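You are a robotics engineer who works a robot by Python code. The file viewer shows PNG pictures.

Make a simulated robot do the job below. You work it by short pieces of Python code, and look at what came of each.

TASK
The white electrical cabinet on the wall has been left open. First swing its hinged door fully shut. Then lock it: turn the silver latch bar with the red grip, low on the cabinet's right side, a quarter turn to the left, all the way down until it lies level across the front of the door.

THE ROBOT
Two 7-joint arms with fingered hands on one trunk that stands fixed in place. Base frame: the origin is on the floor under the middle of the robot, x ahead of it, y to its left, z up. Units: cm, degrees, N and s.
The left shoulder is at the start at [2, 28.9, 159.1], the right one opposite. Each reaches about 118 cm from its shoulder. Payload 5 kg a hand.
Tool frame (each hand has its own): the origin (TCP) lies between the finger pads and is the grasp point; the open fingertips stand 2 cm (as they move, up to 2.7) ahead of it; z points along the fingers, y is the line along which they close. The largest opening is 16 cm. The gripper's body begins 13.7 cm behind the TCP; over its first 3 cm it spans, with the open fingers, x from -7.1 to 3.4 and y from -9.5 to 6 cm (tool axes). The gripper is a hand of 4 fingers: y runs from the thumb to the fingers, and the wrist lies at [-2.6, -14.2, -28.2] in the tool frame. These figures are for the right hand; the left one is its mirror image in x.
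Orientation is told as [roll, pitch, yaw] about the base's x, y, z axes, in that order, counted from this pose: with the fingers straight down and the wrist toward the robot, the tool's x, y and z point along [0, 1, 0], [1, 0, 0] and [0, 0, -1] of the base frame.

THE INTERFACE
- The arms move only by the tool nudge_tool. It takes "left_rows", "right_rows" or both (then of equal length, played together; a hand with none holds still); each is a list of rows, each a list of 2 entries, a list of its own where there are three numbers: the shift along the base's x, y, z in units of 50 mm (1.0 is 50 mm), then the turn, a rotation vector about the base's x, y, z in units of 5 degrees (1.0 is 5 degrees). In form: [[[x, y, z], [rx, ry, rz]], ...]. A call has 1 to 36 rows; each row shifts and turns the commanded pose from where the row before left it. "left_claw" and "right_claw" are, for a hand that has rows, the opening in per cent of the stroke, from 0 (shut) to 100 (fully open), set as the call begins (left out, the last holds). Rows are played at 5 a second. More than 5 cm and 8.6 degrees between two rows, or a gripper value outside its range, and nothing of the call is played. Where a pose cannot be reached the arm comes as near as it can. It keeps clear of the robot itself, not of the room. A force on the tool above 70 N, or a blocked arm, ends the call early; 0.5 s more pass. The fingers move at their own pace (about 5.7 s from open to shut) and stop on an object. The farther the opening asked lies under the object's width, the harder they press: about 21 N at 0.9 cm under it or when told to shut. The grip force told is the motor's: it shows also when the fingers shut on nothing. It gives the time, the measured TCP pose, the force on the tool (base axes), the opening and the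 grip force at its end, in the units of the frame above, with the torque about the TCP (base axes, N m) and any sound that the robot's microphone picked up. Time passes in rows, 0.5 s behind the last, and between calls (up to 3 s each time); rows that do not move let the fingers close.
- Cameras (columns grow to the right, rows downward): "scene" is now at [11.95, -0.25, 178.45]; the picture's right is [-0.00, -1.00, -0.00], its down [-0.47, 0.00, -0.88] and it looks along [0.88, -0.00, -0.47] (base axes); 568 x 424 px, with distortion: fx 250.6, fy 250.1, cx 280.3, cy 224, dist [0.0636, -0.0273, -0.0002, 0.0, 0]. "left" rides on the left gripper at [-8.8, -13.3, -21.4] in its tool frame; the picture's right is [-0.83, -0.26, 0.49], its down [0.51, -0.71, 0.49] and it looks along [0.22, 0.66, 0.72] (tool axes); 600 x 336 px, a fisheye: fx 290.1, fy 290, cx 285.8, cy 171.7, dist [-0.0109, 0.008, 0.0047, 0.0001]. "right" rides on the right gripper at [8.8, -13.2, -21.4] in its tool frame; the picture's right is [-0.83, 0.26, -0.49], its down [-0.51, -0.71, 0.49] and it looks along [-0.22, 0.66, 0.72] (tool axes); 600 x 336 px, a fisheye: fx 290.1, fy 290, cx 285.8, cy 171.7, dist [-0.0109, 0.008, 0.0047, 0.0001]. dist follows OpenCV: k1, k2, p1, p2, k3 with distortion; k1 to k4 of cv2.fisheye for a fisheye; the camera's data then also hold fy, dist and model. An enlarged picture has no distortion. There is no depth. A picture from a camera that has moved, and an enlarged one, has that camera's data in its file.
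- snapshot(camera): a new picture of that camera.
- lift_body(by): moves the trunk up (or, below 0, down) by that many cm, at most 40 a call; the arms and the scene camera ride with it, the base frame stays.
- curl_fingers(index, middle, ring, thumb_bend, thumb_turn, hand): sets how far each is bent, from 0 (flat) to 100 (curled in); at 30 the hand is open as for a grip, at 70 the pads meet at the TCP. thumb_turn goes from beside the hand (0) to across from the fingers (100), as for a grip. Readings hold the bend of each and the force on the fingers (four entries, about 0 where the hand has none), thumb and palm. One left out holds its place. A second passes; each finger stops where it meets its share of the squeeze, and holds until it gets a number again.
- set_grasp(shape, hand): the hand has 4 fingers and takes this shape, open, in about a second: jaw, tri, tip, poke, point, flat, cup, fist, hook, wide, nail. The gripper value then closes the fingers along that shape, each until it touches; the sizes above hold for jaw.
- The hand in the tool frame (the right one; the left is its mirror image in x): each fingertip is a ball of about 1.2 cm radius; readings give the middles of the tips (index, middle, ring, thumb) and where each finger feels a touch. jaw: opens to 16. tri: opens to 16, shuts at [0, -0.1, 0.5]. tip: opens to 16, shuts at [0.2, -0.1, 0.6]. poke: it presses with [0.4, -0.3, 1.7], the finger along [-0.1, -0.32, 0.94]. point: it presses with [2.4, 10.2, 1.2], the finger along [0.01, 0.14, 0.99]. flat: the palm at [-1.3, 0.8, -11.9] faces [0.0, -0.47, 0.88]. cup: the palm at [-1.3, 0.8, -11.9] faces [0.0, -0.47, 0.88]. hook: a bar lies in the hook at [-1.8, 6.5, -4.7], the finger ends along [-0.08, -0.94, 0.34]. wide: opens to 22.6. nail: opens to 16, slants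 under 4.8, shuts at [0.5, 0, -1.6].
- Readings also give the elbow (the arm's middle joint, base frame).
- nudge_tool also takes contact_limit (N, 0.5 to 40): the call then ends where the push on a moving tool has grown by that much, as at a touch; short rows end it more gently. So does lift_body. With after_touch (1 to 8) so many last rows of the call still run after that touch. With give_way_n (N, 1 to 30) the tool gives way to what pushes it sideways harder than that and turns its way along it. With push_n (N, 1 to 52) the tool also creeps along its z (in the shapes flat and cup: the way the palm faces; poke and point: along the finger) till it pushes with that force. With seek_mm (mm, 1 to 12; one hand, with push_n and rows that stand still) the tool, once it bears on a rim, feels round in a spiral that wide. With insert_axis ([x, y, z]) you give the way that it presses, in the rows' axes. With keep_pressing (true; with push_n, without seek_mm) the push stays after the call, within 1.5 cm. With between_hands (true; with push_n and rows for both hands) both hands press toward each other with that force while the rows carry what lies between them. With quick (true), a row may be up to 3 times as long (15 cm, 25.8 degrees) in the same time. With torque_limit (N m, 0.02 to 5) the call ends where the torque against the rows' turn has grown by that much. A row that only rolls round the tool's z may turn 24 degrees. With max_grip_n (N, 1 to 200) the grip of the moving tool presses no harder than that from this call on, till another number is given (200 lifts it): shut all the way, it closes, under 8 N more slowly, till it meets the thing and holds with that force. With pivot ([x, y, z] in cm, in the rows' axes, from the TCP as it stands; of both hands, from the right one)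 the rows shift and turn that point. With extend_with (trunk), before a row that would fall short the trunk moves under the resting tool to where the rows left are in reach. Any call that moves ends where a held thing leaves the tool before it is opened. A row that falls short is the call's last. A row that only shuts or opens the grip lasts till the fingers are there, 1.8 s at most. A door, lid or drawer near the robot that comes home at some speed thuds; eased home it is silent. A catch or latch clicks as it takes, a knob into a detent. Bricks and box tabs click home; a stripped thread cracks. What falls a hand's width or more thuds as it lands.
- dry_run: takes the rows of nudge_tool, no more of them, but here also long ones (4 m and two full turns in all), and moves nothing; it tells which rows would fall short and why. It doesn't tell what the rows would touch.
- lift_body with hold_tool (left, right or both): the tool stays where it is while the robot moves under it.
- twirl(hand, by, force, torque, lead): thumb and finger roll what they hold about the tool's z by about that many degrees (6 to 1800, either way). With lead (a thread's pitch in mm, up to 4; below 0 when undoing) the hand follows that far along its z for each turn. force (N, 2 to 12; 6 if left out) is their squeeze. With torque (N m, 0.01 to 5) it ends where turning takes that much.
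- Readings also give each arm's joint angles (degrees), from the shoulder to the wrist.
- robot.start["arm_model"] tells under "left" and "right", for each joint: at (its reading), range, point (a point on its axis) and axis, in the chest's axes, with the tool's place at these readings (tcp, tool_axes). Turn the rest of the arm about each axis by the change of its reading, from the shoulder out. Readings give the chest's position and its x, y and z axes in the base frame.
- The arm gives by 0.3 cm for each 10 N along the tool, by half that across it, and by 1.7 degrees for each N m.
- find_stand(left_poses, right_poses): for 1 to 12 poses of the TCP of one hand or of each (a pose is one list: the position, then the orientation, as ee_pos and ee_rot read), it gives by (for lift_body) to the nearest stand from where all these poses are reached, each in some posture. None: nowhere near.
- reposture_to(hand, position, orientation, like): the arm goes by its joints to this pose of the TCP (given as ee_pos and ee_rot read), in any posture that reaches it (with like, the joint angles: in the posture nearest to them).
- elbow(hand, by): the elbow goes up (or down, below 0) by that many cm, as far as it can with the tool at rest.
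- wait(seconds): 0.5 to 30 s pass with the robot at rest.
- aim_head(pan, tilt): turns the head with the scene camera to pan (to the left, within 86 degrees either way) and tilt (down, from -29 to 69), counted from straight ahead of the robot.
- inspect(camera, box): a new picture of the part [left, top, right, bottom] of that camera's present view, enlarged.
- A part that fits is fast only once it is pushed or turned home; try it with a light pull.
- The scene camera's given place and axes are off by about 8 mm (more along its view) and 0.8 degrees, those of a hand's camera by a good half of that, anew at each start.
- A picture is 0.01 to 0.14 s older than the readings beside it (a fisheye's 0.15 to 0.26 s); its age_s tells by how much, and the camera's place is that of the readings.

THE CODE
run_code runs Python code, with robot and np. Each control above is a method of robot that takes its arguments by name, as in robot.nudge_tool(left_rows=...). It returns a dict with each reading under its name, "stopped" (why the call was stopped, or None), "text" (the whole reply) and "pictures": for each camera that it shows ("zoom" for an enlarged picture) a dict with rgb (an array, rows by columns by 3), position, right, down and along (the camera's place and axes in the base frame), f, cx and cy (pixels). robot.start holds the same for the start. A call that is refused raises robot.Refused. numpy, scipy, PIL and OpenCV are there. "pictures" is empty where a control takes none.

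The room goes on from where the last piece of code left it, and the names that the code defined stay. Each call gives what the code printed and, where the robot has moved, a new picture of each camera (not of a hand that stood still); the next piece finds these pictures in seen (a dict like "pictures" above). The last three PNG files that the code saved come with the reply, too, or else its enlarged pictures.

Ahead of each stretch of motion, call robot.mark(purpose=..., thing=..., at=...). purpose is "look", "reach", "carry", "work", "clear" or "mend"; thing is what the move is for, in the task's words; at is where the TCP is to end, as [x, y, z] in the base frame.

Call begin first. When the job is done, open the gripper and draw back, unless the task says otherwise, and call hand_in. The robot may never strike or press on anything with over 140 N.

Request:
begin()

```text
The code runs in /workdir/runs/start0.
t: 0.0
left_ee_pos: [39.95, 11.74, 182.85]
left_ee_rot: [0.1, 0.1, 0.0]
left_wrist_force: [-0.5, 1.1, 0.2]
left_wrist_torque: [0.02, 0.02, 0.03]
left_gripper_width: 15.96
left_grasp_force: 0.2
left_shape: jaw
left_bend: [30.0, 30.0, 30.0, 30.0, 97.0]
left_finger forces: [0.1, 0.1, 0.0, 0.1, 0.0, 0.0]
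left_fingertips: [[-1.18, 9.09, 0.48], [1.88, 9.25, 0.64], [4.76, 9.32, -0.04], [0.02, -9.29, 0.37]]
left_joint angles: [158.8, 35.0, 87.1, 103.5, 118.9, 98.6, -109.9]
left_elbow: [15.78, 51.36, 194.84]
right_ee_pos: [56.53, -33.95, 190.44]
right_ee_rot: [0.0, 0.0, 0.0]
right_wrist_force: [0.1, 0.7, -0.6]
right_wrist_torque: [-0.01, 0.02, 0.03]
right_gripper_width: 15.95
right_grasp_force: 0.1
right_shape: jaw
right_bend: [30.0, 30.0, 30.0, 30.0, 97.0]
right_finger forces: [0.1, 0.0, 0.0, 0.1, 0.0, 0.1]
right_fingertips: [[1.12, 9.02, 0.56], [-1.89, 9.22, 0.56], [-4.8, 9.29, -0.07], [0.03, -9.24, 0.35]]
right_joint angles: [156.7, 41.2, 73.1, 76.1, 110.5, 98.3, -146.8]
right_elbow: [17.22, -55.92, 191.58]
trunk travel left (down, up): [-59.2, 9.8]
chest position: [0.89, -0.28, 159.0]
chest axes: [[1.0, 0.0002, -0.0049], [-0.0002, 1.0, 0.0011], [0.0049, -0.0011, 1.0]]
head pan, tilt: [-0.3, 27.8]
at 0 s; pictures: scene, right, left
```

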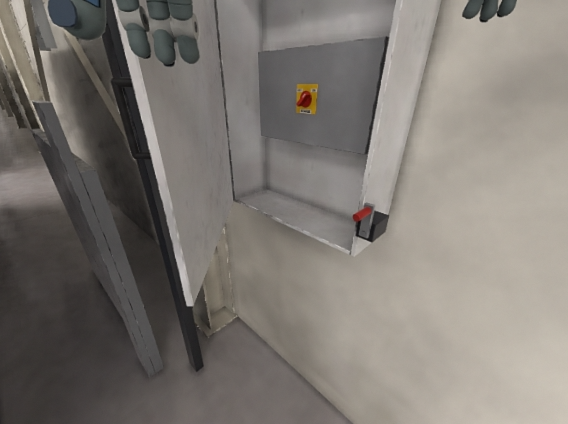

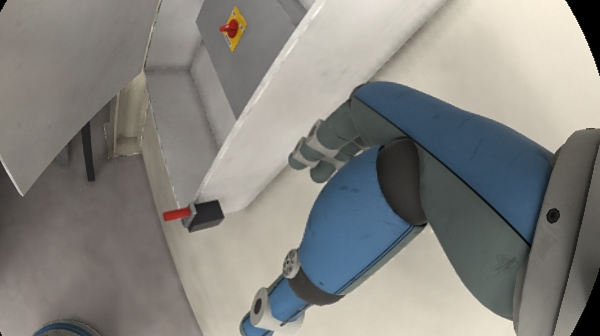

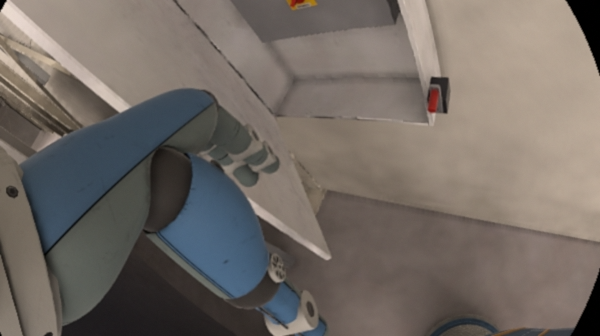

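```python
import pprint
for k,v in robot.start.items():
    if k not in('pictures','text'): print(k, v)
for c,p in robot.start['pictures'].items():
    print(c,{k:v for k,v in p.items() if k!='rgb'})
from PIL import Image
S0=robot.start['pictures']
for c in S0:
    im=Image.fromarray(S0[c]['rgb']); im.resize((im.width*2,im.height*2),Image.LANCZOS).save(f's0_{c}.png')
```

```text
stopped None
t 0.0
left_ee_pos [39.95, 11.74, 182.85]
left_ee_rot [0.1, 0.1, 0.0]
left_wrist_force [-0.5, 1.1, 0.2]
left_wrist_torque [0.02, 0.02, 0.03]
left_gripper_width 15.96
left_grasp_force 0.2
left_shape jaw
left_bend [30.0, 30.0, 30.0, 30.0, 97.0]
left_finger forces [0.1, 0.1, 0.0, 0.1, 0.0, 0.0]
left_fingertips [[-1.18, 9.09, 0.48], [1.88, 9.25, 0.64], [4.76, 9.32, -0.04], [0.02, -9.29, 0.37]]
left_joint angles [158.8, 35.0, 87.1, 103.5, 118.9, 98.6, -109.9]
left_elbow [15.78, 51.36, 194.84]
right_ee_pos [56.53, -33.95, 190.44]
right_ee_rot [0.0, 0.0, 0.0]
right_wrist_force [0.1, 0.7, -0.6]
right_wrist_torque [-0.01, 0.02, 0.03]
right_gripper_width 15.95
right_grasp_force 0.1
right_shape jaw
right_bend [30.0, 30.0, 30.0, 30.0, 97.0]
right_finger forces [0.1, 0.0, 0.0, 0.1, 0.0, 0.1]
right_fingertips [[1.12, 9.02, 0.56], [-1.89, 9.22, 0.56], [-4.8, 9.29, -0.07], [0.03, -9.24, 0.35]]
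right_joint angles [156.7, 41.2, 73.1, 76.1, 110.5, 98.3, -146.8]
right_elbow [17.22, -55.92, 191.58]
trunk travel left (down, up) [-59.2, 9.8]
chest position [0.89, -0.28, 159.0]
chest axes [[1.0, 0.0002, -0.0049], [-0.0002, 1.0, 0.0011], [0.0049, -0.0011, 1.0]]
head pan, tilt [-0.3, 27.8]
arm_model {'left': {'at': [158.84, 34.97, 87.07, 103.52, 118.87, 98.58, -109.9], 'range': [[-66.0, 170.0], [-23.0, 147.0], [-147.0, 147.0], [2.0, 144.0], [-164.0, 164.0], [-115.0, 115.0], [-172.0, 172.0]], 'point': [[1.21, 21.0, 0.08], [1.21, 29.08, 0.07], [5.13, 36.78, 10.33], [15.14, 51.91, 36.07], [18.66, 40.91, 43.35], [23.62, 14.82, 52.46], [26.97, 14.82, 48.09]], 'axis': [[0.0, -1.0, 0.0011], [-0.9343, 0.0004, 0.3564], [-0.292, -0.574, -0.765], [0.9227, 0.0415, -0.3833], [-0.1765, 0.9293, -0.3244], [0.7457, 0.3414, 0.5722], [-0.609, 0.0007, 0.7932]], 'slides': [False, False, False, False, False, False, False], 'tcp': [38.12, 12.16, 24.39], 'tool_axes': [[-0.0004, 1.0, -0.0011], [1.0, 0.0004, 0.009], [0.009, -0.0011, -1.0]]}, 'right': {'at': [156.73, 41.19, 73.15, 76.15, 110.45, 98.34, -146.8], 'range': [[-66.0, 170.0], [-23.0, 147.0], [-147.0, 147.0], [2.0, 144.0], [-164.0, 164.0], [-115.0, 115.0], [-172.0, 172.0]], 'point': [[1.21, -20.65, 0.12], [1.21, -28.73, 0.13], [5.15, -37.56, 9.43], [16.13, -55.66, 32.76], [24.2, -51.3, 42.88], [40.16, -36.08, 60.25], [43.5, -36.09, 55.88]], 'axis': [[0.0, -1.0, 0.0011], [0.9206, -0.0004, -0.3905], [0.2938, -0.6578, 0.6935], [-0.8066, 0.2187, 0.5492], [0.5684, 0.5423, 0.6188], [-0.4341, 0.8365, -0.3344], [0.6091, -0.001, -0.7931]], 'slides': [False, False, False, False, False, False, False], 'tcp': [54.66, -33.47, 32.18], 'tool_axes': [[0.0003, 1.0, -0.001], [1.0, -0.0003, 0.0091], [0.0091, -0.001, -1.0]]}}
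scene {'position': array([ 11.95,  -0.25, 178.45]), 'right': array([-0.0048, -1.    , -0.0011]), 'down': array([-0.4711,  0.0032, -0.8821]), 'along': array([ 0.8821, -0.0037, -0.4711]), 'f': 250.6, 'cx': 280.3, 'cy': 224.0, 'fy': 250.1, 'dist': array([ 0.0636, -0.0273, -0.0002,  0.    ,  0.    ]), 'model': 'radial', 'age_s': 0.039}
right {'position': array([ 43.45, -25.15, 211.81]), 'right': array([ 0.2586, -0.8347,  0.4864]), 'down': array([-0.7094, -0.5058, -0.4909]), 'along': array([ 0.6557, -0.218 , -0.7228]), 'f': 290.1, 'cx': 285.8, 'cy': 171.7, 'fy': 290.0, 'dist': array([-0.0109,  0.008 ,  0.0047,  0.0001]), 'model': 'fisheye', 'age_s': 0.233}
left {'position': array([ 26.68,   2.88, 204.25]), 'right': array([-0.2598, -0.8335, -0.4876]), 'down': array([-0.7095,  0.5072, -0.4892]), 'along': array([ 0.6551,  0.2189, -0.7232]), 'f': 290.1, 'cx': 285.8, 'cy': 171.7, 'fy': 290.0, 'dist': array([-0.0109,  0.008 ,  0.0047,  0.0001]), 'model': 'fisheye', 'age_s': 0.243}
at 0 s; pictures: s0_scene.png, s0_right.png, s0_left.png
```

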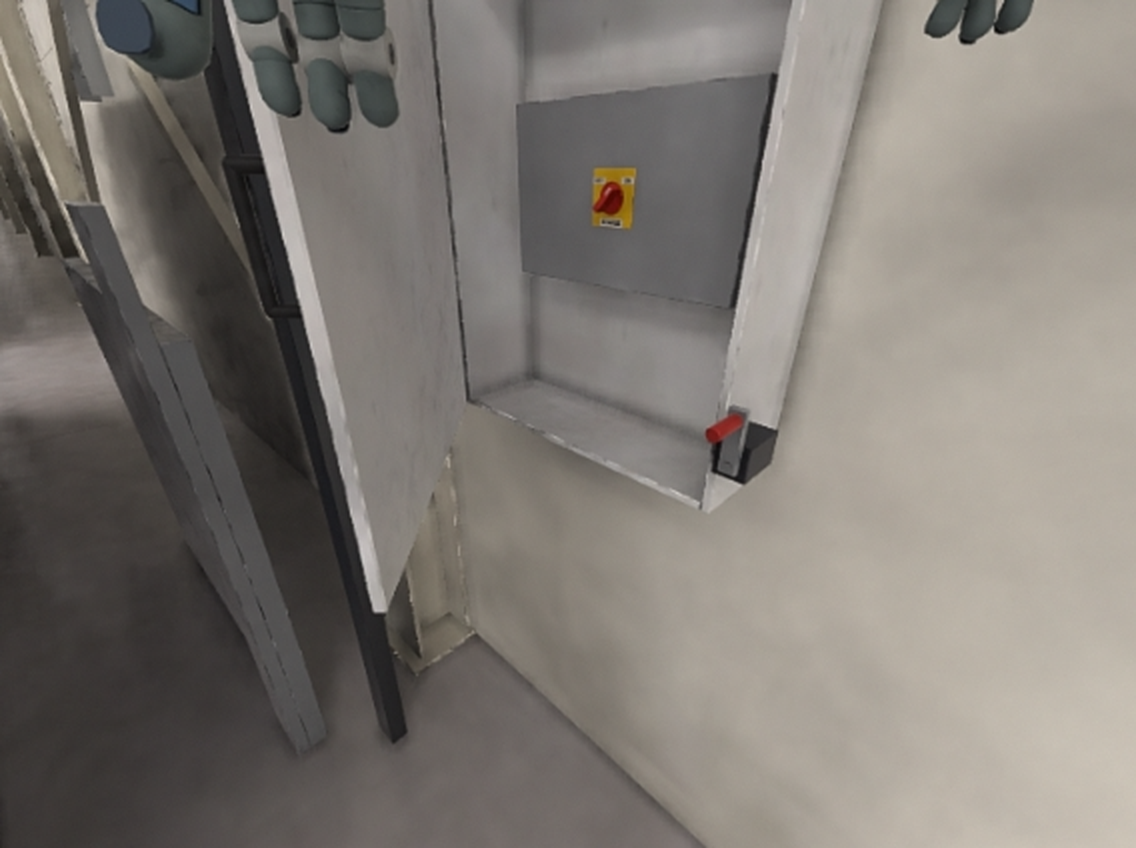

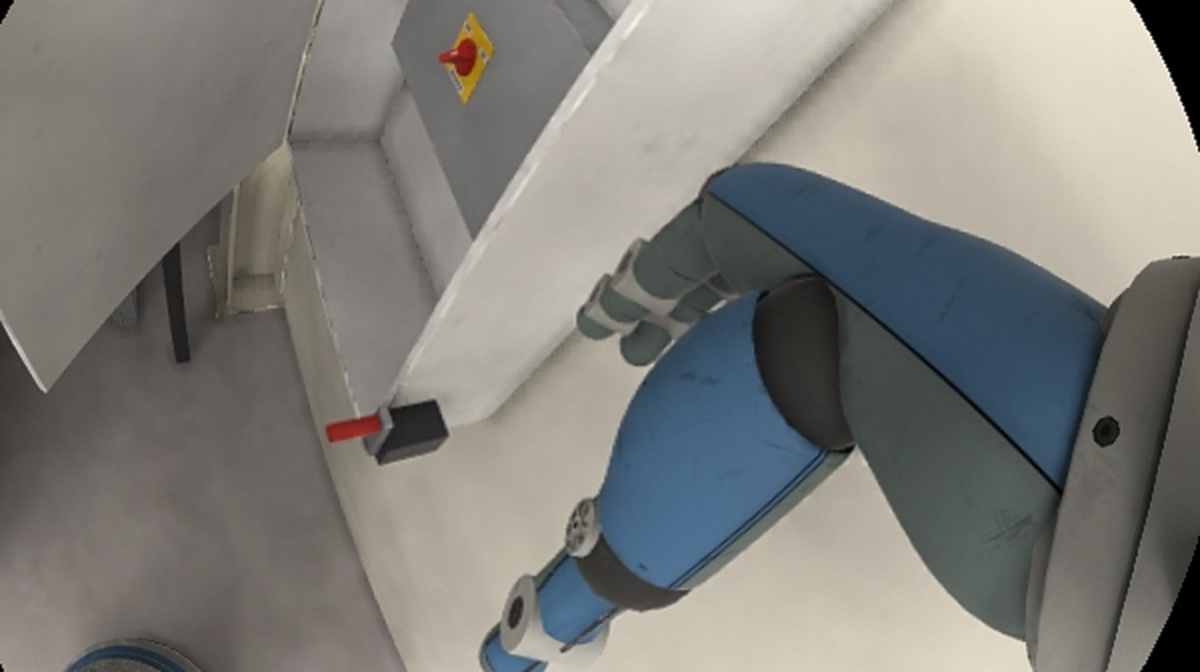

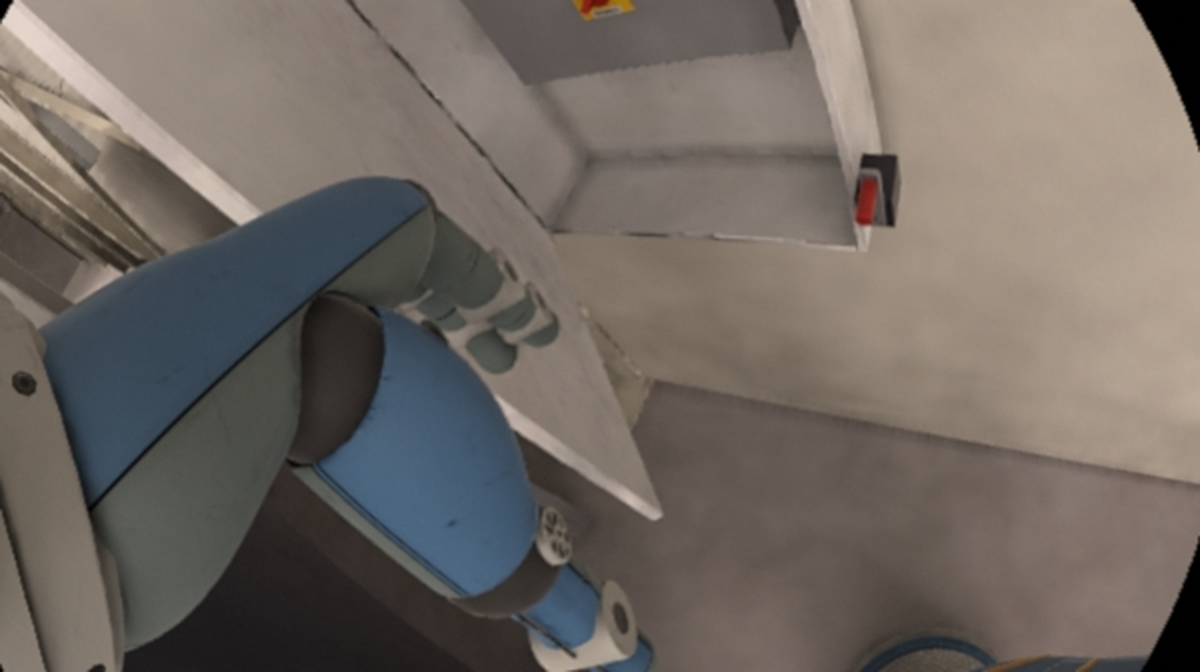

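```python
import cv2
def ray(p,u,v):
    fy=p.get('fy',p['f']); K=np.array([[p['f'],0,p['cx']],[0,fy,p['cy']],[0,0,1.]])
    pt=np.array([[[u,v]]],float)
    m=p.get('model')
    if m=='fisheye': x,y=cv2.fisheye.undistortPoints(pt,K,np.array(p['dist'],float))[0,0]
    elif m=='radial': x,y=cv2.undistortPoints(pt,K,np.array(p['dist'],float))[0,0]
    else: x,y=(u-p['cx'])/p['f'],(v-p['cy'])/fy
    d=np.array(p['right'])*x+np.array(p['down'])*y+np.array(p['along'])
    return np.array(p['position'],float),d/np.linalg.norm(d)
def proj(p,X):
    X=np.atleast_2d(np.array(X,float))-p['position']
    C=np.stack([X@p['right'],X@p['down'],X@p['along']],1)
    fy=p.get('fy',p['f']); K=np.array([[p['f'],0,p['cx']],[0,fy,p['cy']],[0,0,1.]])
    m=p.get('model')
    if m=='fisheye': return cv2.fisheye.projectPoints(C[None],np.zeros(3),np.zeros(3),K,np.array(p['dist'],float))[0][0]
    if m=='radial': return cv2.projectPoints(C,np.zeros(3),np.zeros(3),K,np.array(p['dist'],float))[0][:,0]
    return np.stack([C[:,0]/C[:,2]*p['f']+p['cx'],C[:,1]/C[:,2]*fy+p['cy']],1)
def tri(rays):
    A=np.zeros((3,3));b=np.zeros(3)
    for o,d in rays:
        M=np.eye(3)-np.outer(d,d);A+=M;b+=M@o
    X=np.linalg.solve(A,b)
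    return X,[round(float(np.linalg.norm(np.cross(X-o,d))),2) for o,d in rays]
Z={}
for name,cam,box in [('ls','scene',[335,190,405,265]),('lr','right',[150,180,250,250]),('ll','left',[400,65,475,135])]:
    r=robot.inspect(camera=cam,box=box); Z[name]=r['pictures']['zoom']; print(name,{k:(v if k!='rgb' else v.shape) for k,v in Z[name].items()})
```

```text
ls {'position': array([ 11.95,  -0.25, 178.45]), 'right': array([-0.0048, -1.    , -0.0011]), 'down': array([-0.4711,  0.0032, -0.8821]), 'along': array([ 0.8821, -0.0037, -0.4711]), 'f': 1410.5, 'cx': -215.6, 'cy': 190.9, 'age_s': 0.039, 'rgb': (421, 568, 3)}
lr {'position': array([ 43.45, -25.15, 211.81]), 'right': array([ 0.2586, -0.8347,  0.4864]), 'down': array([-0.7094, -0.5058, -0.4909]), 'along': array([ 0.6557, -0.218 , -0.7228]), 'f': 1510.6, 'cx': 787.4, 'cy': 51.1, 'age_s': 0.233, 'rgb': (600, 600, 3)}
ll {'position': array([ 26.68,   2.88, 204.25]), 'right': array([-0.2598, -0.8335, -0.4876]), 'down': array([-0.7095,  0.5072, -0.4892]), 'along': array([ 0.6551,  0.2189, -0.7232]), 'f': 1522.6, 'cx': -637.6, 'cy': 751.2, 'age_s': 0.243, 'rgb': (600, 600, 3)}
at 0 s; pictures: 002_zoom.png, 003_zoom.png, 004_zoom.png
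```

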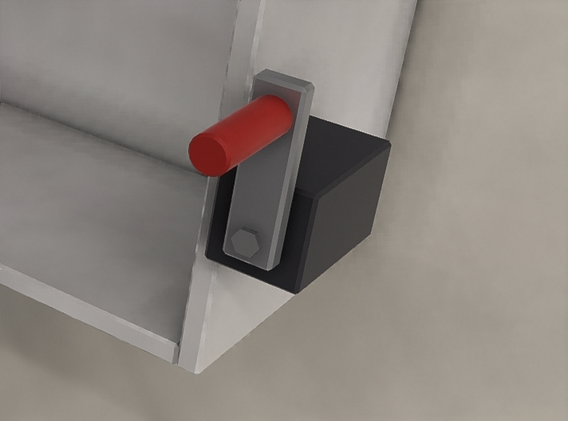

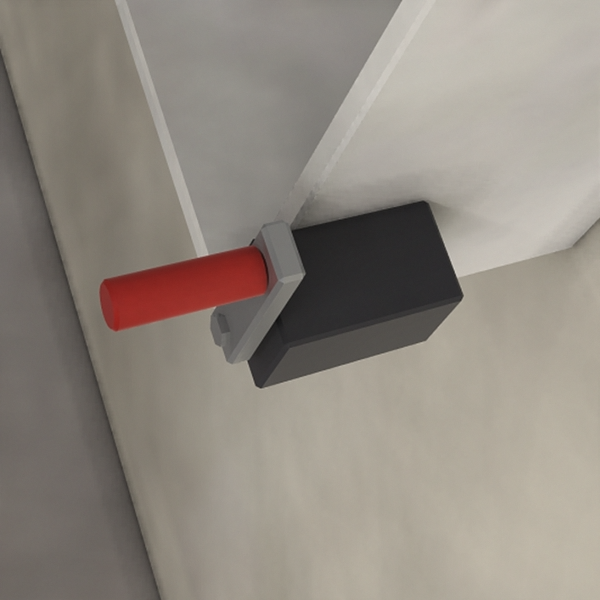

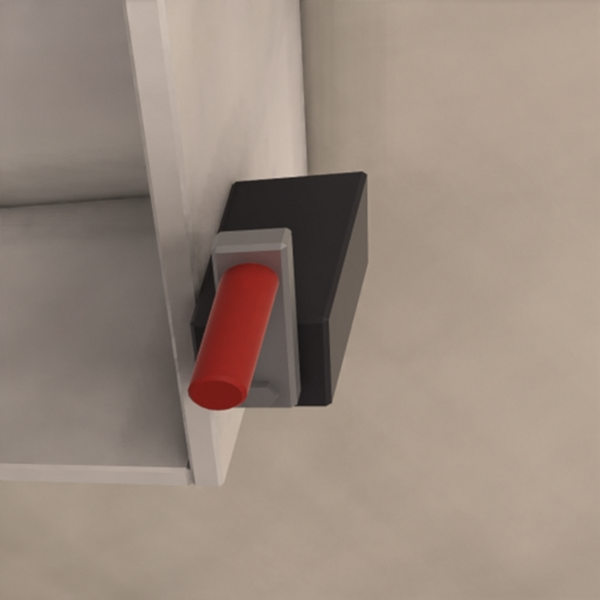

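```python
def T(**k): 
    X,e=tri([ray(Z[n],*uv) for n,uv in k.items()]); return np.round(X,1),e
print('grip tip',T(ls=(208,155),lr=(109,305),ll=(217,394)))
print('grip base',T(ls=(274,114),lr=(260,270),ll=(251,279)))
print('bolt',T(ls=(244,243),lr=(217,330),ll=(260,395)))
print('block front top right',T(ls=(316,196),lr=(287,345),ll=(327,322)))
print('block front bot right',T(ls=(297,293),lr=(259,387),ll=(330,404)))
print('block back top right',T(ls=(390,142),lr=(463,297),ll=(366,172)))
print('block back bot right',T(ls=(372,233),lr=(427,342),ll=(368,262)))
print('bar top right front',T(ls=(304,91),lr=(283,281),ll=(287,247)))
print('cab bottom right',T(ls=(196,374),ll=(220,485)))
for c in S0: Z[c]=S0[c]
print('door corner',T(scene=(386/2,611/2),right=(46/2,392/2),left=(660/2,517/2)))
print('hinge bottom',T(scene=(469/2,401/2),right=(287/2,141/2),left=(552/2,232/2)))
print('switch',T(scene=(612/2,198/2),right=(468/2,57/2)))
for name,cam,box in [('hs','scene',[90,50,190,180]),('ds','scene',[150,180,260,320]),('dr','right',[0,50,170,210])]:
    r=robot.inspect(camera=cam,box=box); Z[name]=r['pictures']['zoom']
```

```text
grip tip (array([ 69.2, -20.3, 149.2]), [0.56, 0.51, 0.33])
grip base (array([ 73.6, -24.6, 149.3]), [0.56, 0.52, 0.33])
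bolt (array([ 73.4, -24.3, 142.1]), [0.66, 0.55, 0.33])
block front top right (array([ 73. , -27.3, 145. ]), [0.66, 0.57, 0.43])
block front bot right (array([ 73. , -27.4, 139.3]), [0.65, 0.58, 0.37])
block back top right (array([ 79.3, -33.5, 144.9]), [0.69, 0.58, 0.38])
block back bot right (array([ 79.1, -33.5, 139.3]), [0.69, 0.66, 0.37])
bar top right front (array([ 72.8, -25.7, 150.8]), [0.63, 0.52, 0.37])
cab bottom right (array([ 76.7, -23.7, 132.2]), [0.17, 0.17])
door corner (array([ 57.2,  21.1, 131.1]), [0.46, 0.62, 0.71])
hinge bottom (array([122.9,  20.7, 131.5]), [0.58, 0.43, 0.51])
switch (array([110. ,  -9.9, 175. ]), [0.33, 0.33])
at 0 s; pictures: 005_zoom.png, 006_zoom.png, 007_zoom.png
```

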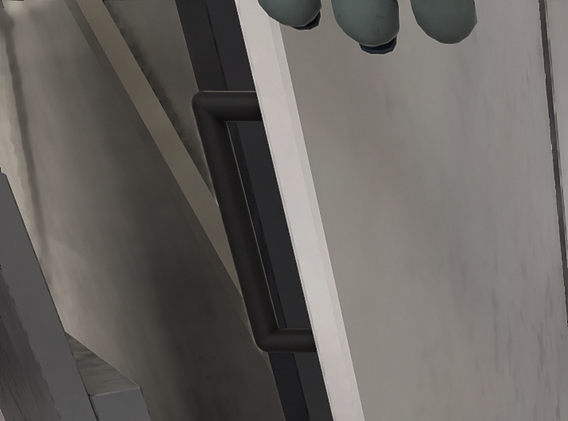

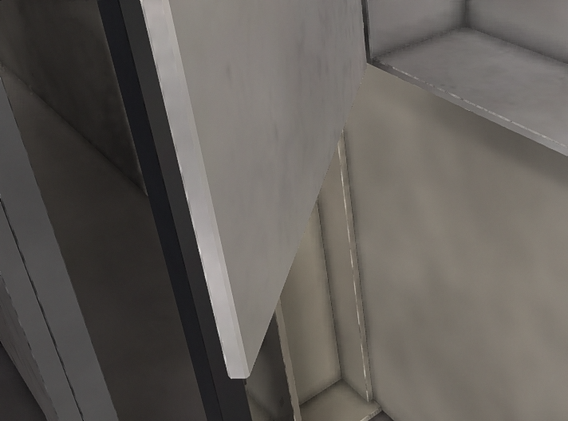

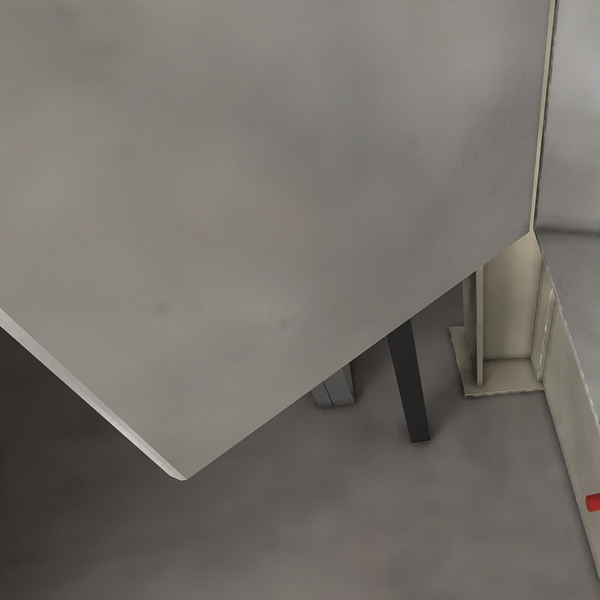

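```python
from PIL import ImageDraw
def zoomat(cam,X,half=25,pics=None):
    p=(pics or S0)[cam]; u,v=proj(p,X)[0]
    H,W=p['rgb'].shape[:2]
    box=[int(max(0,u-half)),int(max(0,v-half)),int(min(W,u+half)),int(min(H,v+half))]
    return robot.inspect(camera=cam,box=box)['pictures']['zoom']
def sheet(names,fn):
    ims=[Image.fromarray(Z[n]['rgb']) for n in names]
    out=Image.new('RGB',(600*len(ims),600))
    for i,im in enumerate(ims): out.paste(im,(600*i,0))
    out.save(fn)
for key,X in [('h',[122.9,20.7,131.5]),('c',[57.2,21.1,131.1]),('w',[110,-9.9,173])]:
    for cam in ['scene','right','left']:
        Z[key+'_'+cam[0]]=zoomat(cam,X,30)
    sheet([key+'_s',key+'_r',key+'_l'],key+'.png')
```

```text
at 0 s; pictures: h.png, c.png, w.png
```

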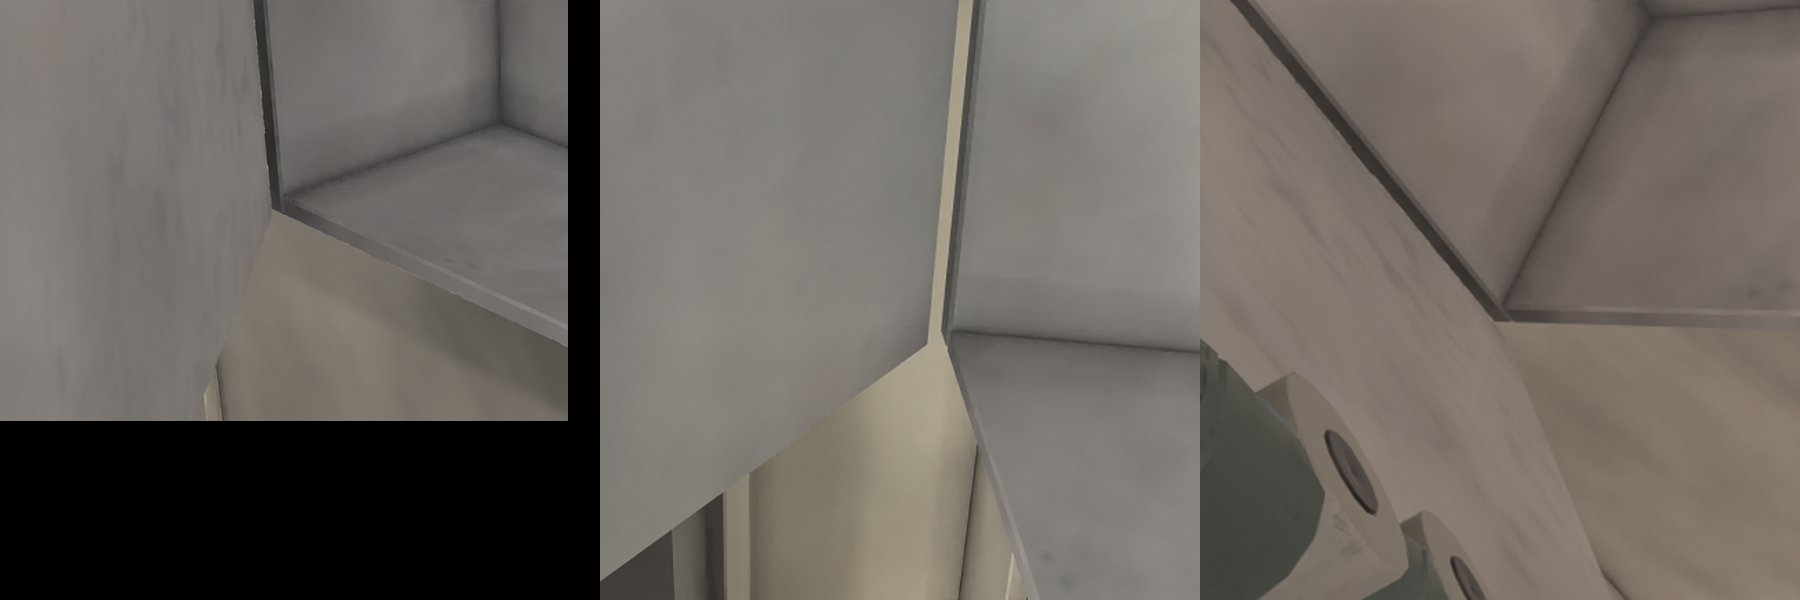

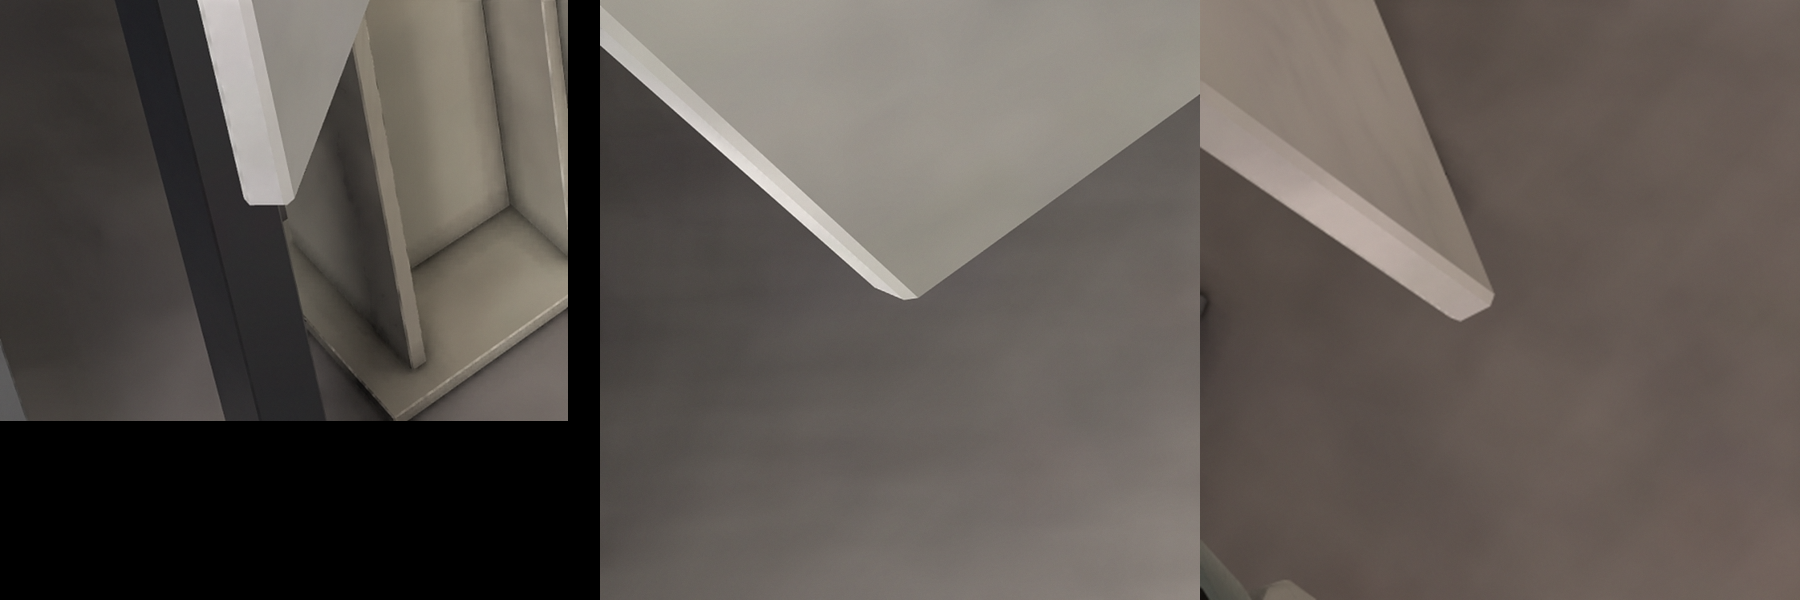

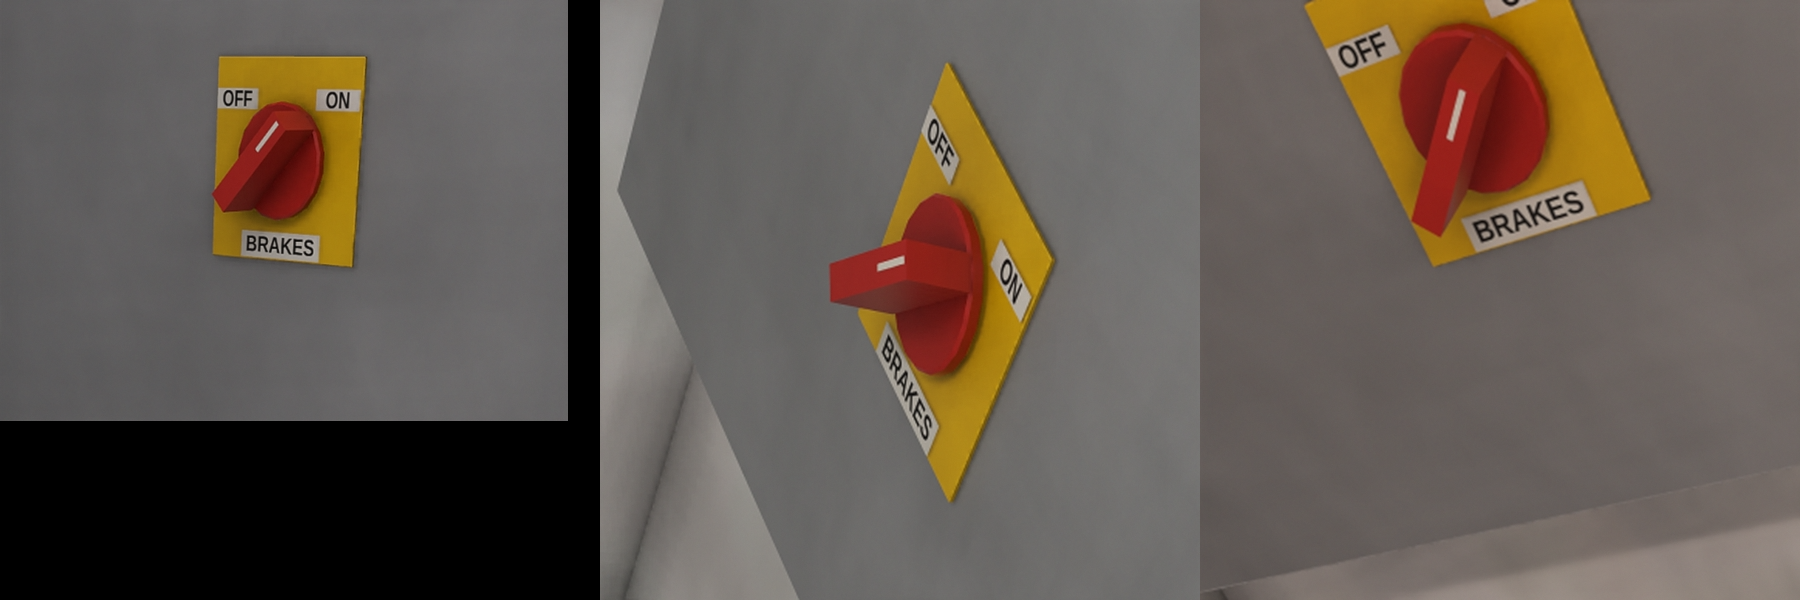

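```python
from scipy.optimize import least_squares
from scipy.spatial.transform import Rotation as Rot
camof={'ls':'scene','lr':'right','ll':'left','hs':'scene','ds':'scene','dr':'right','scene':'scene','right':'right','left':'left'}
for k in 'hcw':
    for c in ['scene','right','left']: camof[k+'_'+c[0]]=c
OBS={
'tip':dict(ls=(208,155),lr=(109,305),ll=(217,394)),
'gbase':dict(ls=(274,114),lr=(260,270),ll=(251,279)),
'bolt':dict(ls=(244,243),lr=(217,330),ll=(260,395)),
'bftr':dict(ls=(316,196),lr=(287,345),ll=(327,322)),
'bfbr':dict(ls=(297,293),lr=(259,387),ll=(330,404)),
'bbtr':dict(ls=(390,142),lr=(463,297),ll=(366,172)),
'bbbr':dict(ls=(372,233),lr=(427,342),ll=(368,262)),
'bbtl':dict(lr=(428,202),ll=(233,182)),
'bartr':dict(ls=(304,91),lr=(283,281),ll=(287,247)),
'cabbr':dict(ls=(196,374),ll=(220,485)),
'floorR':dict(ls=(178,346),ll=(189,467)),
'floorL':dict(h_s=(285,200),h_r=(351,333),h_l=(305,308)),
'doorh':dict(h_s=(272,208),h_r=(328,344),h_l=(294,320)),
'doorc':dict(c_s=(294,199),c_r=(318,297),c_l=(295,294)),
'doorc2':dict(c_s=(250,205),c_r=(275,287),c_l=(260,321)),
'wbl':dict(w_s=(213,254),w_r=(258,316),w_l=(234,266)),
'wbr':dict(w_s=(352,266),w_r=(350,502),w_l=(449,199)),
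'wtl':dict(w_s=(220,56),w_r=(347,63)),
'wtr':dict(w_s=(365,57),w_r=(452,260)),
'plate':dict(c_s=(397,416),dr=(466,394)),
'post':dict(scene=(198,370),dr=(420,441)),
}
def adj(p,e):
    B=np.stack([p['right'],p['down'],p['along']],1)
    B2=B@Rot.from_rotvec(np.radians(e[3:])).as_matrix()
    q=dict(p); q['position']=p['position']+B@e[:3]; q['right'],q['down'],q['along']=B2.T; return q
cams=['scene','right','left']
def BA(OBS,extra):
    names=list(OBS)
    X0=np.array([tri([ray(Z[n],*uv) for n,uv in OBS[k].items()])[0] for k in names])
    def f(x):
        E={c:x[6*i:6*i+6] for i,c in enumerate(cams)}; P=dict(zip(names,x[18:].reshape(-1,3)))
        r=[]
        for k in names:
            for n,uv in OBS[k].items():
                r+=list((proj(adj(Z[n],E[camof[n]]),P[k])[0]-uv)/1.5)
        r+=list(E['scene']/[.45,.45,.8,.46,.46,.46])
        for c in cams[1:]: r+=list(E[c]/[.27,.27,.45,.27,.27,.27])
        r+=extra(P)
        return np.array(r)
    s=least_squares(f,np.r_[np.zeros(18),X0.ravel()])
    return {c:s.x[6*i:6*i+6] for i,c in enumerate(cams)},dict(zip(names,s.x[18:].reshape(-1,3))),s
def extra(P):
    return [(P['floorL'][2]-P['floorR'][2])/.15,(P['doorh'][2]-P['doorc'][2])/.15,(P['plate'][2]-2)/1.5,P['post'][2]/2]+list((P['wbl']-P['wtl'])[:2]/.1)+list((P['wbr']-P['wtr'])[:2]/.1)
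E,P,s=BA(OBS,extra)
print(s.cost,{c:np.round(e,2) for c,e in E.items()})
for k,v in P.items(): print(k,np.round(v,2))
t=P['floorL']-P['floorR']; t[2]=0; t/=np.linalg.norm(t); n=np.array([-t[1],t[0],0]); print(t,n)
for k,v in P.items(): d=v-P['cabbr']; print(k,np.round([d@t,d@n,d[2]],2))
# handle, assuming x positions
for x in (61,63,66):
    for uv in [(207,105),(267,340),(258,105)]:
        o,d=ray(adj(Z['hs'],E['scene']),*uv); print(x,np.round(o+d*(x-o[0])/d[0],1))
```

```text
36.59429414464885 {'scene': array([ 0.03,  0.1 , -1.09, -0.56,  0.25, -0.21]), 'right': array([-0.3 ,  0.14,  0.07,  0.01, -0.19,  0.05]), 'left': array([-0.06, -0.4 , -0.06, -0.28,  0.24,  0.  ])}
tip [ 68.87 -20.4  149.11]
gbase [ 73.18 -24.76 149.15]
bolt [ 73.01 -24.52 141.95]
bftr [ 72.59 -27.47 144.84]
bfbr [ 72.65 -27.55 139.11]
bbtr [ 78.86 -33.66 144.76]
bbbr [ 78.72 -33.71 139.13]
bbtl [ 82.77 -30.   144.52]
bartr [ 72.43 -25.81 150.71]
cabbr [ 77.96 -24.99 130.06]
floorR [ 79.22 -24.14 131.14]
floorL [122.99  20.52 131.12]
doorh [122.45  21.28 130.68]
doorc [ 57.11  20.93 130.44]
doorc2 [ 56.86  22.46 130.35]
wbl [112.5   -6.82 170.17]
wbr [106.32 -13.15 170.19]
wtl [112.51  -6.83 179.18]
wtr [106.32 -13.17 179.13]
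plate [147.13  56.01   1.4 ]
post [122.35  56.29  -0.93]
[0.69986062 0.71427944 0.        ] [-0.71427944  0.69986062  0.        ]
tip [-3.08  9.71 19.06]
gbase [-3.18  3.57 19.09]
bolt [-3.12  3.87 11.89]
bftr [-5.53  2.1  14.78]
bfbr [-5.54  2.    9.05]
bbtr [-5.55 -6.71 14.7 ]
bbbr [-5.69 -6.64  9.07]
bbtl [-0.21 -6.94 14.47]
bartr [-4.45  3.38 20.65]
cabbr [0. 0. 0.]
floorR [ 1.49 -0.31  1.08]
floorL [64.02 -0.31  1.06]
doorh [64.19  0.6   0.62]
doorc [18.21 47.03  0.38]
doorc2 [19.13 48.28  0.29]
wbl [ 37.16 -11.95  40.11]
wbr [ 28.31 -11.97  40.13]
wtl [ 37.16 -11.97  49.12]
wtr [ 28.3  -11.98  49.07]
plate [ 106.27    7.28 -128.66]
post [  89.13   25.18 -130.99]
61 [ 61.   27.2 178.9]
61 [ 61.   27.3 166.7]
61 [ 61.   24.5 178.9]
63 [ 63.   28.3 178.9]
63 [ 63.   28.4 166.2]
63 [ 63.   25.5 178.9]
66 [ 66.   30.  178.9]
66 [ 66.   30.1 165.4]
66 [ 66.   27.  178.9]
at 0 s; pictures: none, as the robot has not moved
```

```python
R0=np.array([[0,1,0],[1,0,0],[0,0,-1.]]).T
def RM(rpy): return Rot.from_euler('xyz',rpy,degrees=True).as_matrix()@R0
def RPY(R): return Rot.from_matrix(R@R0.T).as_euler('xyz',degrees=True)
def rows_of(poses):
    out=[]
    for (p0,Ra),(p1,Rb) in zip(poses[:-1],poses[1:]):
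        out.append([((p1-p0)/5).tolist(),(np.degrees(Rot.from_matrix(Rb@Ra.T).as_rotvec())/5).tolist()])
    return out
def rowmax(rows): return round(max(np.linalg.norm(r[0]) for r in rows)*5,2),round(max(np.linalg.norm(r[1]) for r in rows)*5,2)
def bez(pts,s):
    pts=[np.array(p,float) for p in pts]
    while len(pts)>1: pts=[a*(1-s)+b*s for a,b in zip(pts[:-1],pts[1:])]
    return pts[0]
def slerp(Ra,Rb,s): return Rot.from_rotvec(Rot.from_matrix(Rb@Ra.T).as_rotvec()*s).as_matrix()@Ra
def ease(N,a=0.2):
    u=(np.arange(N)+.5)/N; v=np.minimum(1,np.minimum(u,1-u)/a); return np.r_[0,np.cumsum(v)/v.sum()]
up=np.array([0,0,1.]); C=P['cabbr']
H=np.array([122.5,22.0,0])
def dframe(phi):  # phi: closing angle from the start
    d=np.array([-np.cos(np.radians(phi)),-np.sin(np.radians(phi)),0]); return d,np.array([d[1],-d[0],0])
PHI0,PHI1=0.3,np.degrees(np.arctan2(t[1],t[0])); print(PHI1,dframe(PHI1),(H-C)@n)
def boxd(Q,lo,hi): return np.linalg.norm(np.maximum(0,np.maximum(np.array(lo)-Q,Q-np.array(hi))),axis=1)
def doordist(X,phi):
    d,m=dframe(phi); Q=np.stack([(X-H)@d,(X-H)@m,X[:,2]],1)
    return round(boxd(Q,[0,-1,130],[66,1,230]).min(),1),round(boxd(Q,[56,1,164],[63,8.5,180.5]).min(),1)
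def handpts(side,ymax=11.7):
    g=np.array(np.meshgrid(np.linspace(-8,3.9,5),np.linspace(-10.7,ymax,7),np.linspace(-20.6,-4,6))).reshape(3,-1).T
    g2=np.array(np.meshgrid(np.linspace(-6,2.4,4),np.linspace(-ymax,ymax,7),[-2,1.8])).reshape(3,-1).T
    sp=np.array([v for v in np.array(np.meshgrid(*[[-1,0,1]]*3)).reshape(3,-1).T if v.any()],float); sp/=np.linalg.norm(sp,axis=1)[:,None]
    g=np.vstack([g,g2,[8.8,-13.2,-21.4]+4*sp,[-2.6,-14.2,-28.2]+6*sp])
    return g*([-1,1,1] if side=='left' else 1)
RP,ZP=44,184
def pushpose(phi,off=2.8):
    d,m=dframe(phi); yaw=-66+(66-44.4)*(phi-PHI0)/(PHI1-PHI0)
    return H+RP*d+off*m+ZP*up,RM([0,-82,yaw])
pL0,RL0=np.array(robot.start['left_ee_pos']),RM(robot.start['left_ee_rot'])
pA,RA=pushpose(PHI0,5.5)
pathA=[(bez([pL0,[39,38,185],[64,48,186],pA],s),slerp(RL0,RA,s)) for s in ease(26)]
for p,R in pathA[::2]: print(np.round(p,1),np.round(RPY(R)),doordist(p+handpts('left')@R.T,PHI0),np.round(p+R@[2.6,-14.2,-28.2]))
rowsA=rows_of(pathA); print(rowmax(rowsA))
print(robot.dry_run(left_rows=rowsA+rows_of([pathA[-1]]+[pushpose(f) for f in np.linspace(0,PHI1,9)]))['text'])
im=Image.fromarray(S0['scene']['rgb']).resize((1136,848)); dr=ImageDraw.Draw(im)
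o,d=ray(adj(S0['scene'],E['scene']),152,376); F=o-d*o[2]/d[2]; print(F)
for X in (F,P['post']):
    dr.line([tuple(q*2) for q in proj(adj(S0['scene'],E['scene']),[X+up*z for z in range(0,200,10)])],fill='red')
dr.line([tuple(q*2) for q in proj(adj(S0['scene'],E['scene']),[p for p,R in pathA])],fill='lime')
im.save('plan.png')
```

```text
45.584177473461594 (array([-0.69986062, -0.71427944,  0.        ]), array([-0.71427944,  0.69986062,  0.        ])) 1.0728770226595108
[ 40.   11.7 182.8] [ 0.  0. -0.] (np.float64(4.9), np.float64(9.3)) [ 26.  14. 211.]
[ 39.9  13.2 183. ] [-1. -1. -1.] (np.float64(4.8), np.float64(8.6)) [ 25.  16. 211.]
[ 40.2  17.3 183.3] [-3. -5. -4.] (np.float64(4.1), np.float64(7.4)) [ 24.  23. 210.]
[ 41.4  23.3 183.8] [ -7. -12.  -8.] (np.float64(3.4), np.float64(6.4)) [ 23.  32. 208.]
[ 43.8  28.7 184.3] [-10. -20. -12.] (np.float64(2.3), np.float64(5.9)) [ 23.  41. 205.]
[ 47.1  32.9 184.6] [-13. -28. -16.] (np.float64(4.6), np.float64(7.4)) [ 26.  49. 202.]
[ 51.2  36.  184.9] [-15. -36. -20.] (np.float64(7.2), np.float64(8.0)) [ 29.  55. 198.]
[ 55.8  37.9 185. ] [-17. -44. -24.] (np.float64(8.9), np.float64(7.5)) [ 34.  59. 194.]
[ 60.7  38.4 185.1] [-19. -52. -28.] (np.float64(9.4), np.float64(6.7)) [ 41.  62. 190.]
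[ 65.7  37.5 185. ] [-20. -60. -33.] (np.float64(8.8), np.float64(5.5)) [ 48.  63. 185.]
[ 70.7  35.  184.7] [-19. -69. -39.] (np.float64(6.8), np.float64(3.6)) [ 55.  62. 181.]
[ 75.1  31.4 184.4] [-14. -76. -48.] (np.float64(3.8), np.float64(4.6)) [ 63.  59. 177.]
[ 77.7  28.4 184.1] [ -5. -81. -60.] (np.float64(1.4), np.float64(5.4)) [ 67.  57. 175.]
[ 78.5  27.3 184. ] [  0. -82. -66.] (np.float64(0.4), np.float64(5.9)) [ 69.  56. 174.]
(np.float64(3.2), np.float64(4.88))
left hand would fall short: row 15, 16, 17, 18, 19, 20, 21, 22, 24 (row 15: joint 7 at its end (1 is at the shoulder); short by 2.1 cm and 4.0 degrees; another posture of the arm reaches the last pose; with extend_with the robot looks for a place from which the rows are in reach)
left fingertips at the last pose, as now bent (base frame): [[89.9, -9.3, 193.1], [92.1, -7.2, 193.2], [93.7, -4.7, 193.4], [88.8, -6.6, 174.9]]
[117.71569276  87.29399833   0.        ]
at 0 s; pictures: scene, plan.png
```

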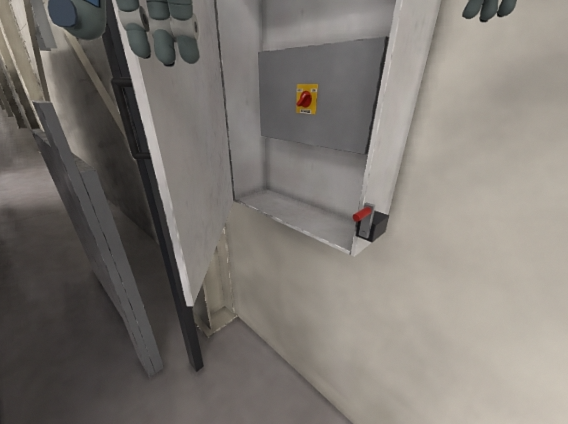

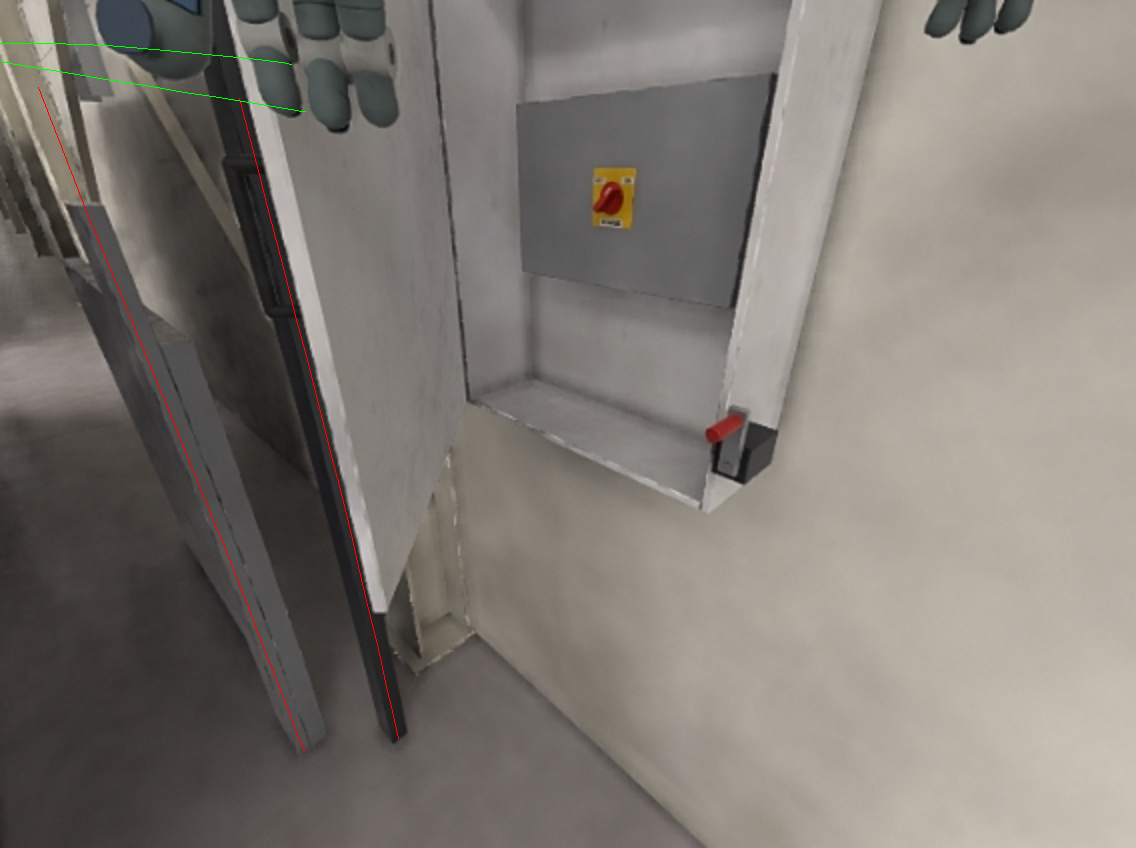

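```python
AM=robot.start['arm_model']
CH=np.array(robot.start['chest position']); CA=np.array(robot.start['chest axes']).T
def fk(side,q):
    m=AM[side]; R=np.eye(3); o=np.zeros(3); pts=[]
    for a,p,q0,qi in zip(m['axis'],m['point'],m['at'],q):
        a=np.array(a)/np.linalg.norm(a); p=np.array(p)
        pts.append(CH+CA@(R@p+o))
        Ri=Rot.from_rotvec(a*np.radians(qi-q0)).as_matrix()
        o=R@(p-Ri@p)+o; R=R@Ri
    return CH+CA@(R@np.array(m['tcp'])+o),CA@R@np.array(m['tool_axes']).T,np.array(pts)
for sd in('left','right'):
    p,R,pts=fk(sd,robot.start[sd+'_joint angles']); print(p,RPY(R),np.round(pts,1))
def Rz(a): return Rot.from_euler('z',a,degrees=True).as_matrix()
def pushpose(phi,off=2.8,roll=0,pitch=-82,yaw0=-66):
    d,m=dframe(phi); yaw=yaw0+(-yaw0-44.4)*(phi-PHI0)/(PHI1-PHI0)
    return H+RP*d+off*m+ZP*up,RM([0,pitch,yaw])@Rz(roll)
for roll in (-90,-60,-30,0,30,60,90):
  for pitch in (-82,-65):
    pA,RA=pushpose(PHI0,5.5,roll,pitch)
    pa=[(bez([pL0,[37,38,185],[64,50,186],pA],s),slerp(RL0,RA,s)) for s in ease(26)]
    tx=robot.dry_run(left_rows=rows_of(pa+[pushpose(f,2.8,roll,pitch) for f in np.linspace(0,PHI1,9)]))['text']
    print(roll,pitch,np.round(RA[:,1],2),rowmax(rows_of(pa)),tx.split('\n')[0][:170])
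```

```text
[ 39.12168329  11.87295767 183.21671903] [-0.04557554 -0.17823309  0.03177172] [[  2.1  20.7 159.1]
 [  2.1  28.8 159.1]
 [  6.1  36.5 169.3]
 [ 16.2  51.6 195. ]
 [ 19.8  40.6 202.3]
 [ 24.8  14.5 211.4]
 [ 28.1  14.5 207. ]]
[ 55.75804529 -33.79180911 190.84356086] [ 0.08625121 -0.19500598 -0.02834918] [[  2.1 -20.9 159.1]
 [  2.1 -29.  159.1]
 [  6.1 -37.9 168.4]
 [ 17.2 -56.  191.6]
 [ 25.3 -51.6 201.7]
 [ 41.4 -36.5 219. ]
 [ 44.7 -36.5 214.6]]
-90 -82 [0.91 0.41 0.  ] (np.float64(3.23), np.float64(4.08)) every row is in reach
-90 -65 [0.91 0.41 0.  ] (np.float64(3.23), np.float64(3.31)) every row is in reach
-60 -82 [0.82 0.29 0.5 ] (np.float64(3.23), np.float64(3.96)) every row is in reach
-60 -65 [0.88 0.16 0.45] (np.float64(3.23), np.float64(3.14)) every row is in reach
-30 -82 [0.51 0.09 0.86] (np.float64(3.23), np.float64(4.25)) left hand would fall short: row 21, 22, 24 (row 21: joint 3, 7 at its end (1 is at the shoulder); short by 3.0 cm and 5.0 degrees; another posture of the arm reaches the 
-30 -65 [ 0.61 -0.13  0.78] (np.float64(3.23), np.float64(3.53)) left hand would fall short: row 22, 24 (row 22: joint 3, 7 at its end (1 is at the shoulder); short by 1.0 cm and 2.0 degrees; another posture of the arm reaches the last
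0 -82 [ 0.06 -0.13  0.99] (np.float64(3.23), np.float64(4.88)) left hand would fall short: row 15, 16, 17, 18, 19, 20, 21, 22, 24 (row 15: joint 3, 7 at its end (1 is at the shoulder); short by 0.9 cm and 2.0 degrees; another posture
0 -65 [ 0.17 -0.39  0.91] (np.float64(3.23), np.float64(4.33)) left hand would fall short: row 15, 16, 17, 18, 19, 20, 21, 22, 23, 25 (row 15: joint 3, 7 at its end (1 is at the shoulder); short by 0.8 cm and 2.0 degrees; another pos
30 -82 [-0.41 -0.31  0.86] (np.float64(3.23), np.float64(5.74)) left hand would fall short: row 13, 14, 15, 16, 17, 18, 19, 20, 21, 22, 23, 25 (row 13: joint 7 at its end (1 is at the shoulder); short by 2.3 cm and 5.0 degrees; anothe
30 -65 [-0.31 -0.54  0.78] (np.float64(3.23), np.float64(5.35)) left hand would fall short: row 13, 14, 15, 16, 17, 18, 19, 20, 21, 22, 23, 24 (row 13: joint 3, 7 at its end (1 is at the shoulder); short by 2.2 cm and 5.0 degrees; ano
60 -82 [-0.76 -0.42  0.5 ] (np.float64(3.23), np.float64(6.73)) left hand would fall short: row 11, 12, 13, 14, 15, 16, 17, 18, 19, 20, 21, 22, 23, 24 (row 11: joint 7 at its end (1 is at the shoulder); short by 0.7 cm and 2.0 degrees
60 -65 [-0.71 -0.55  0.45] (np.float64(3.23), np.float64(6.49)) left hand would fall short: row 11, 12, 13, 14, 15, 16, 17, 18, 19, 20, 21, 22, 23, 24, 26 (row 11: joint 3, 7 at its end (1 is at the shoulder); short by 0.9 cm and 2.0 
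90 -82 [-0.91 -0.41  0.  ] (np.float64(3.23), np.float64(7.79)) left hand would fall short: row 10, 11, 12, 13, 14, 15, 16, 17, 18, 19, 20, 21, 22, 23, 24, 25 (row 10: joint 7 at its end (1 is at the shoulder); short by 0.7 cm and 2.0
90 -65 [-0.91 -0.41  0.  ] (np.float64(3.23), np.float64(7.68)) left hand would fall short: row 10, 11, 12, 13, 14, 15, 16, 17, 18, 19, 20, 21, 22, 23, 24, 25 (row 10: joint 3, 7 at its end (1 is at the shoulder); short by 0.9 cm and
at 0 s; pictures: scene
```

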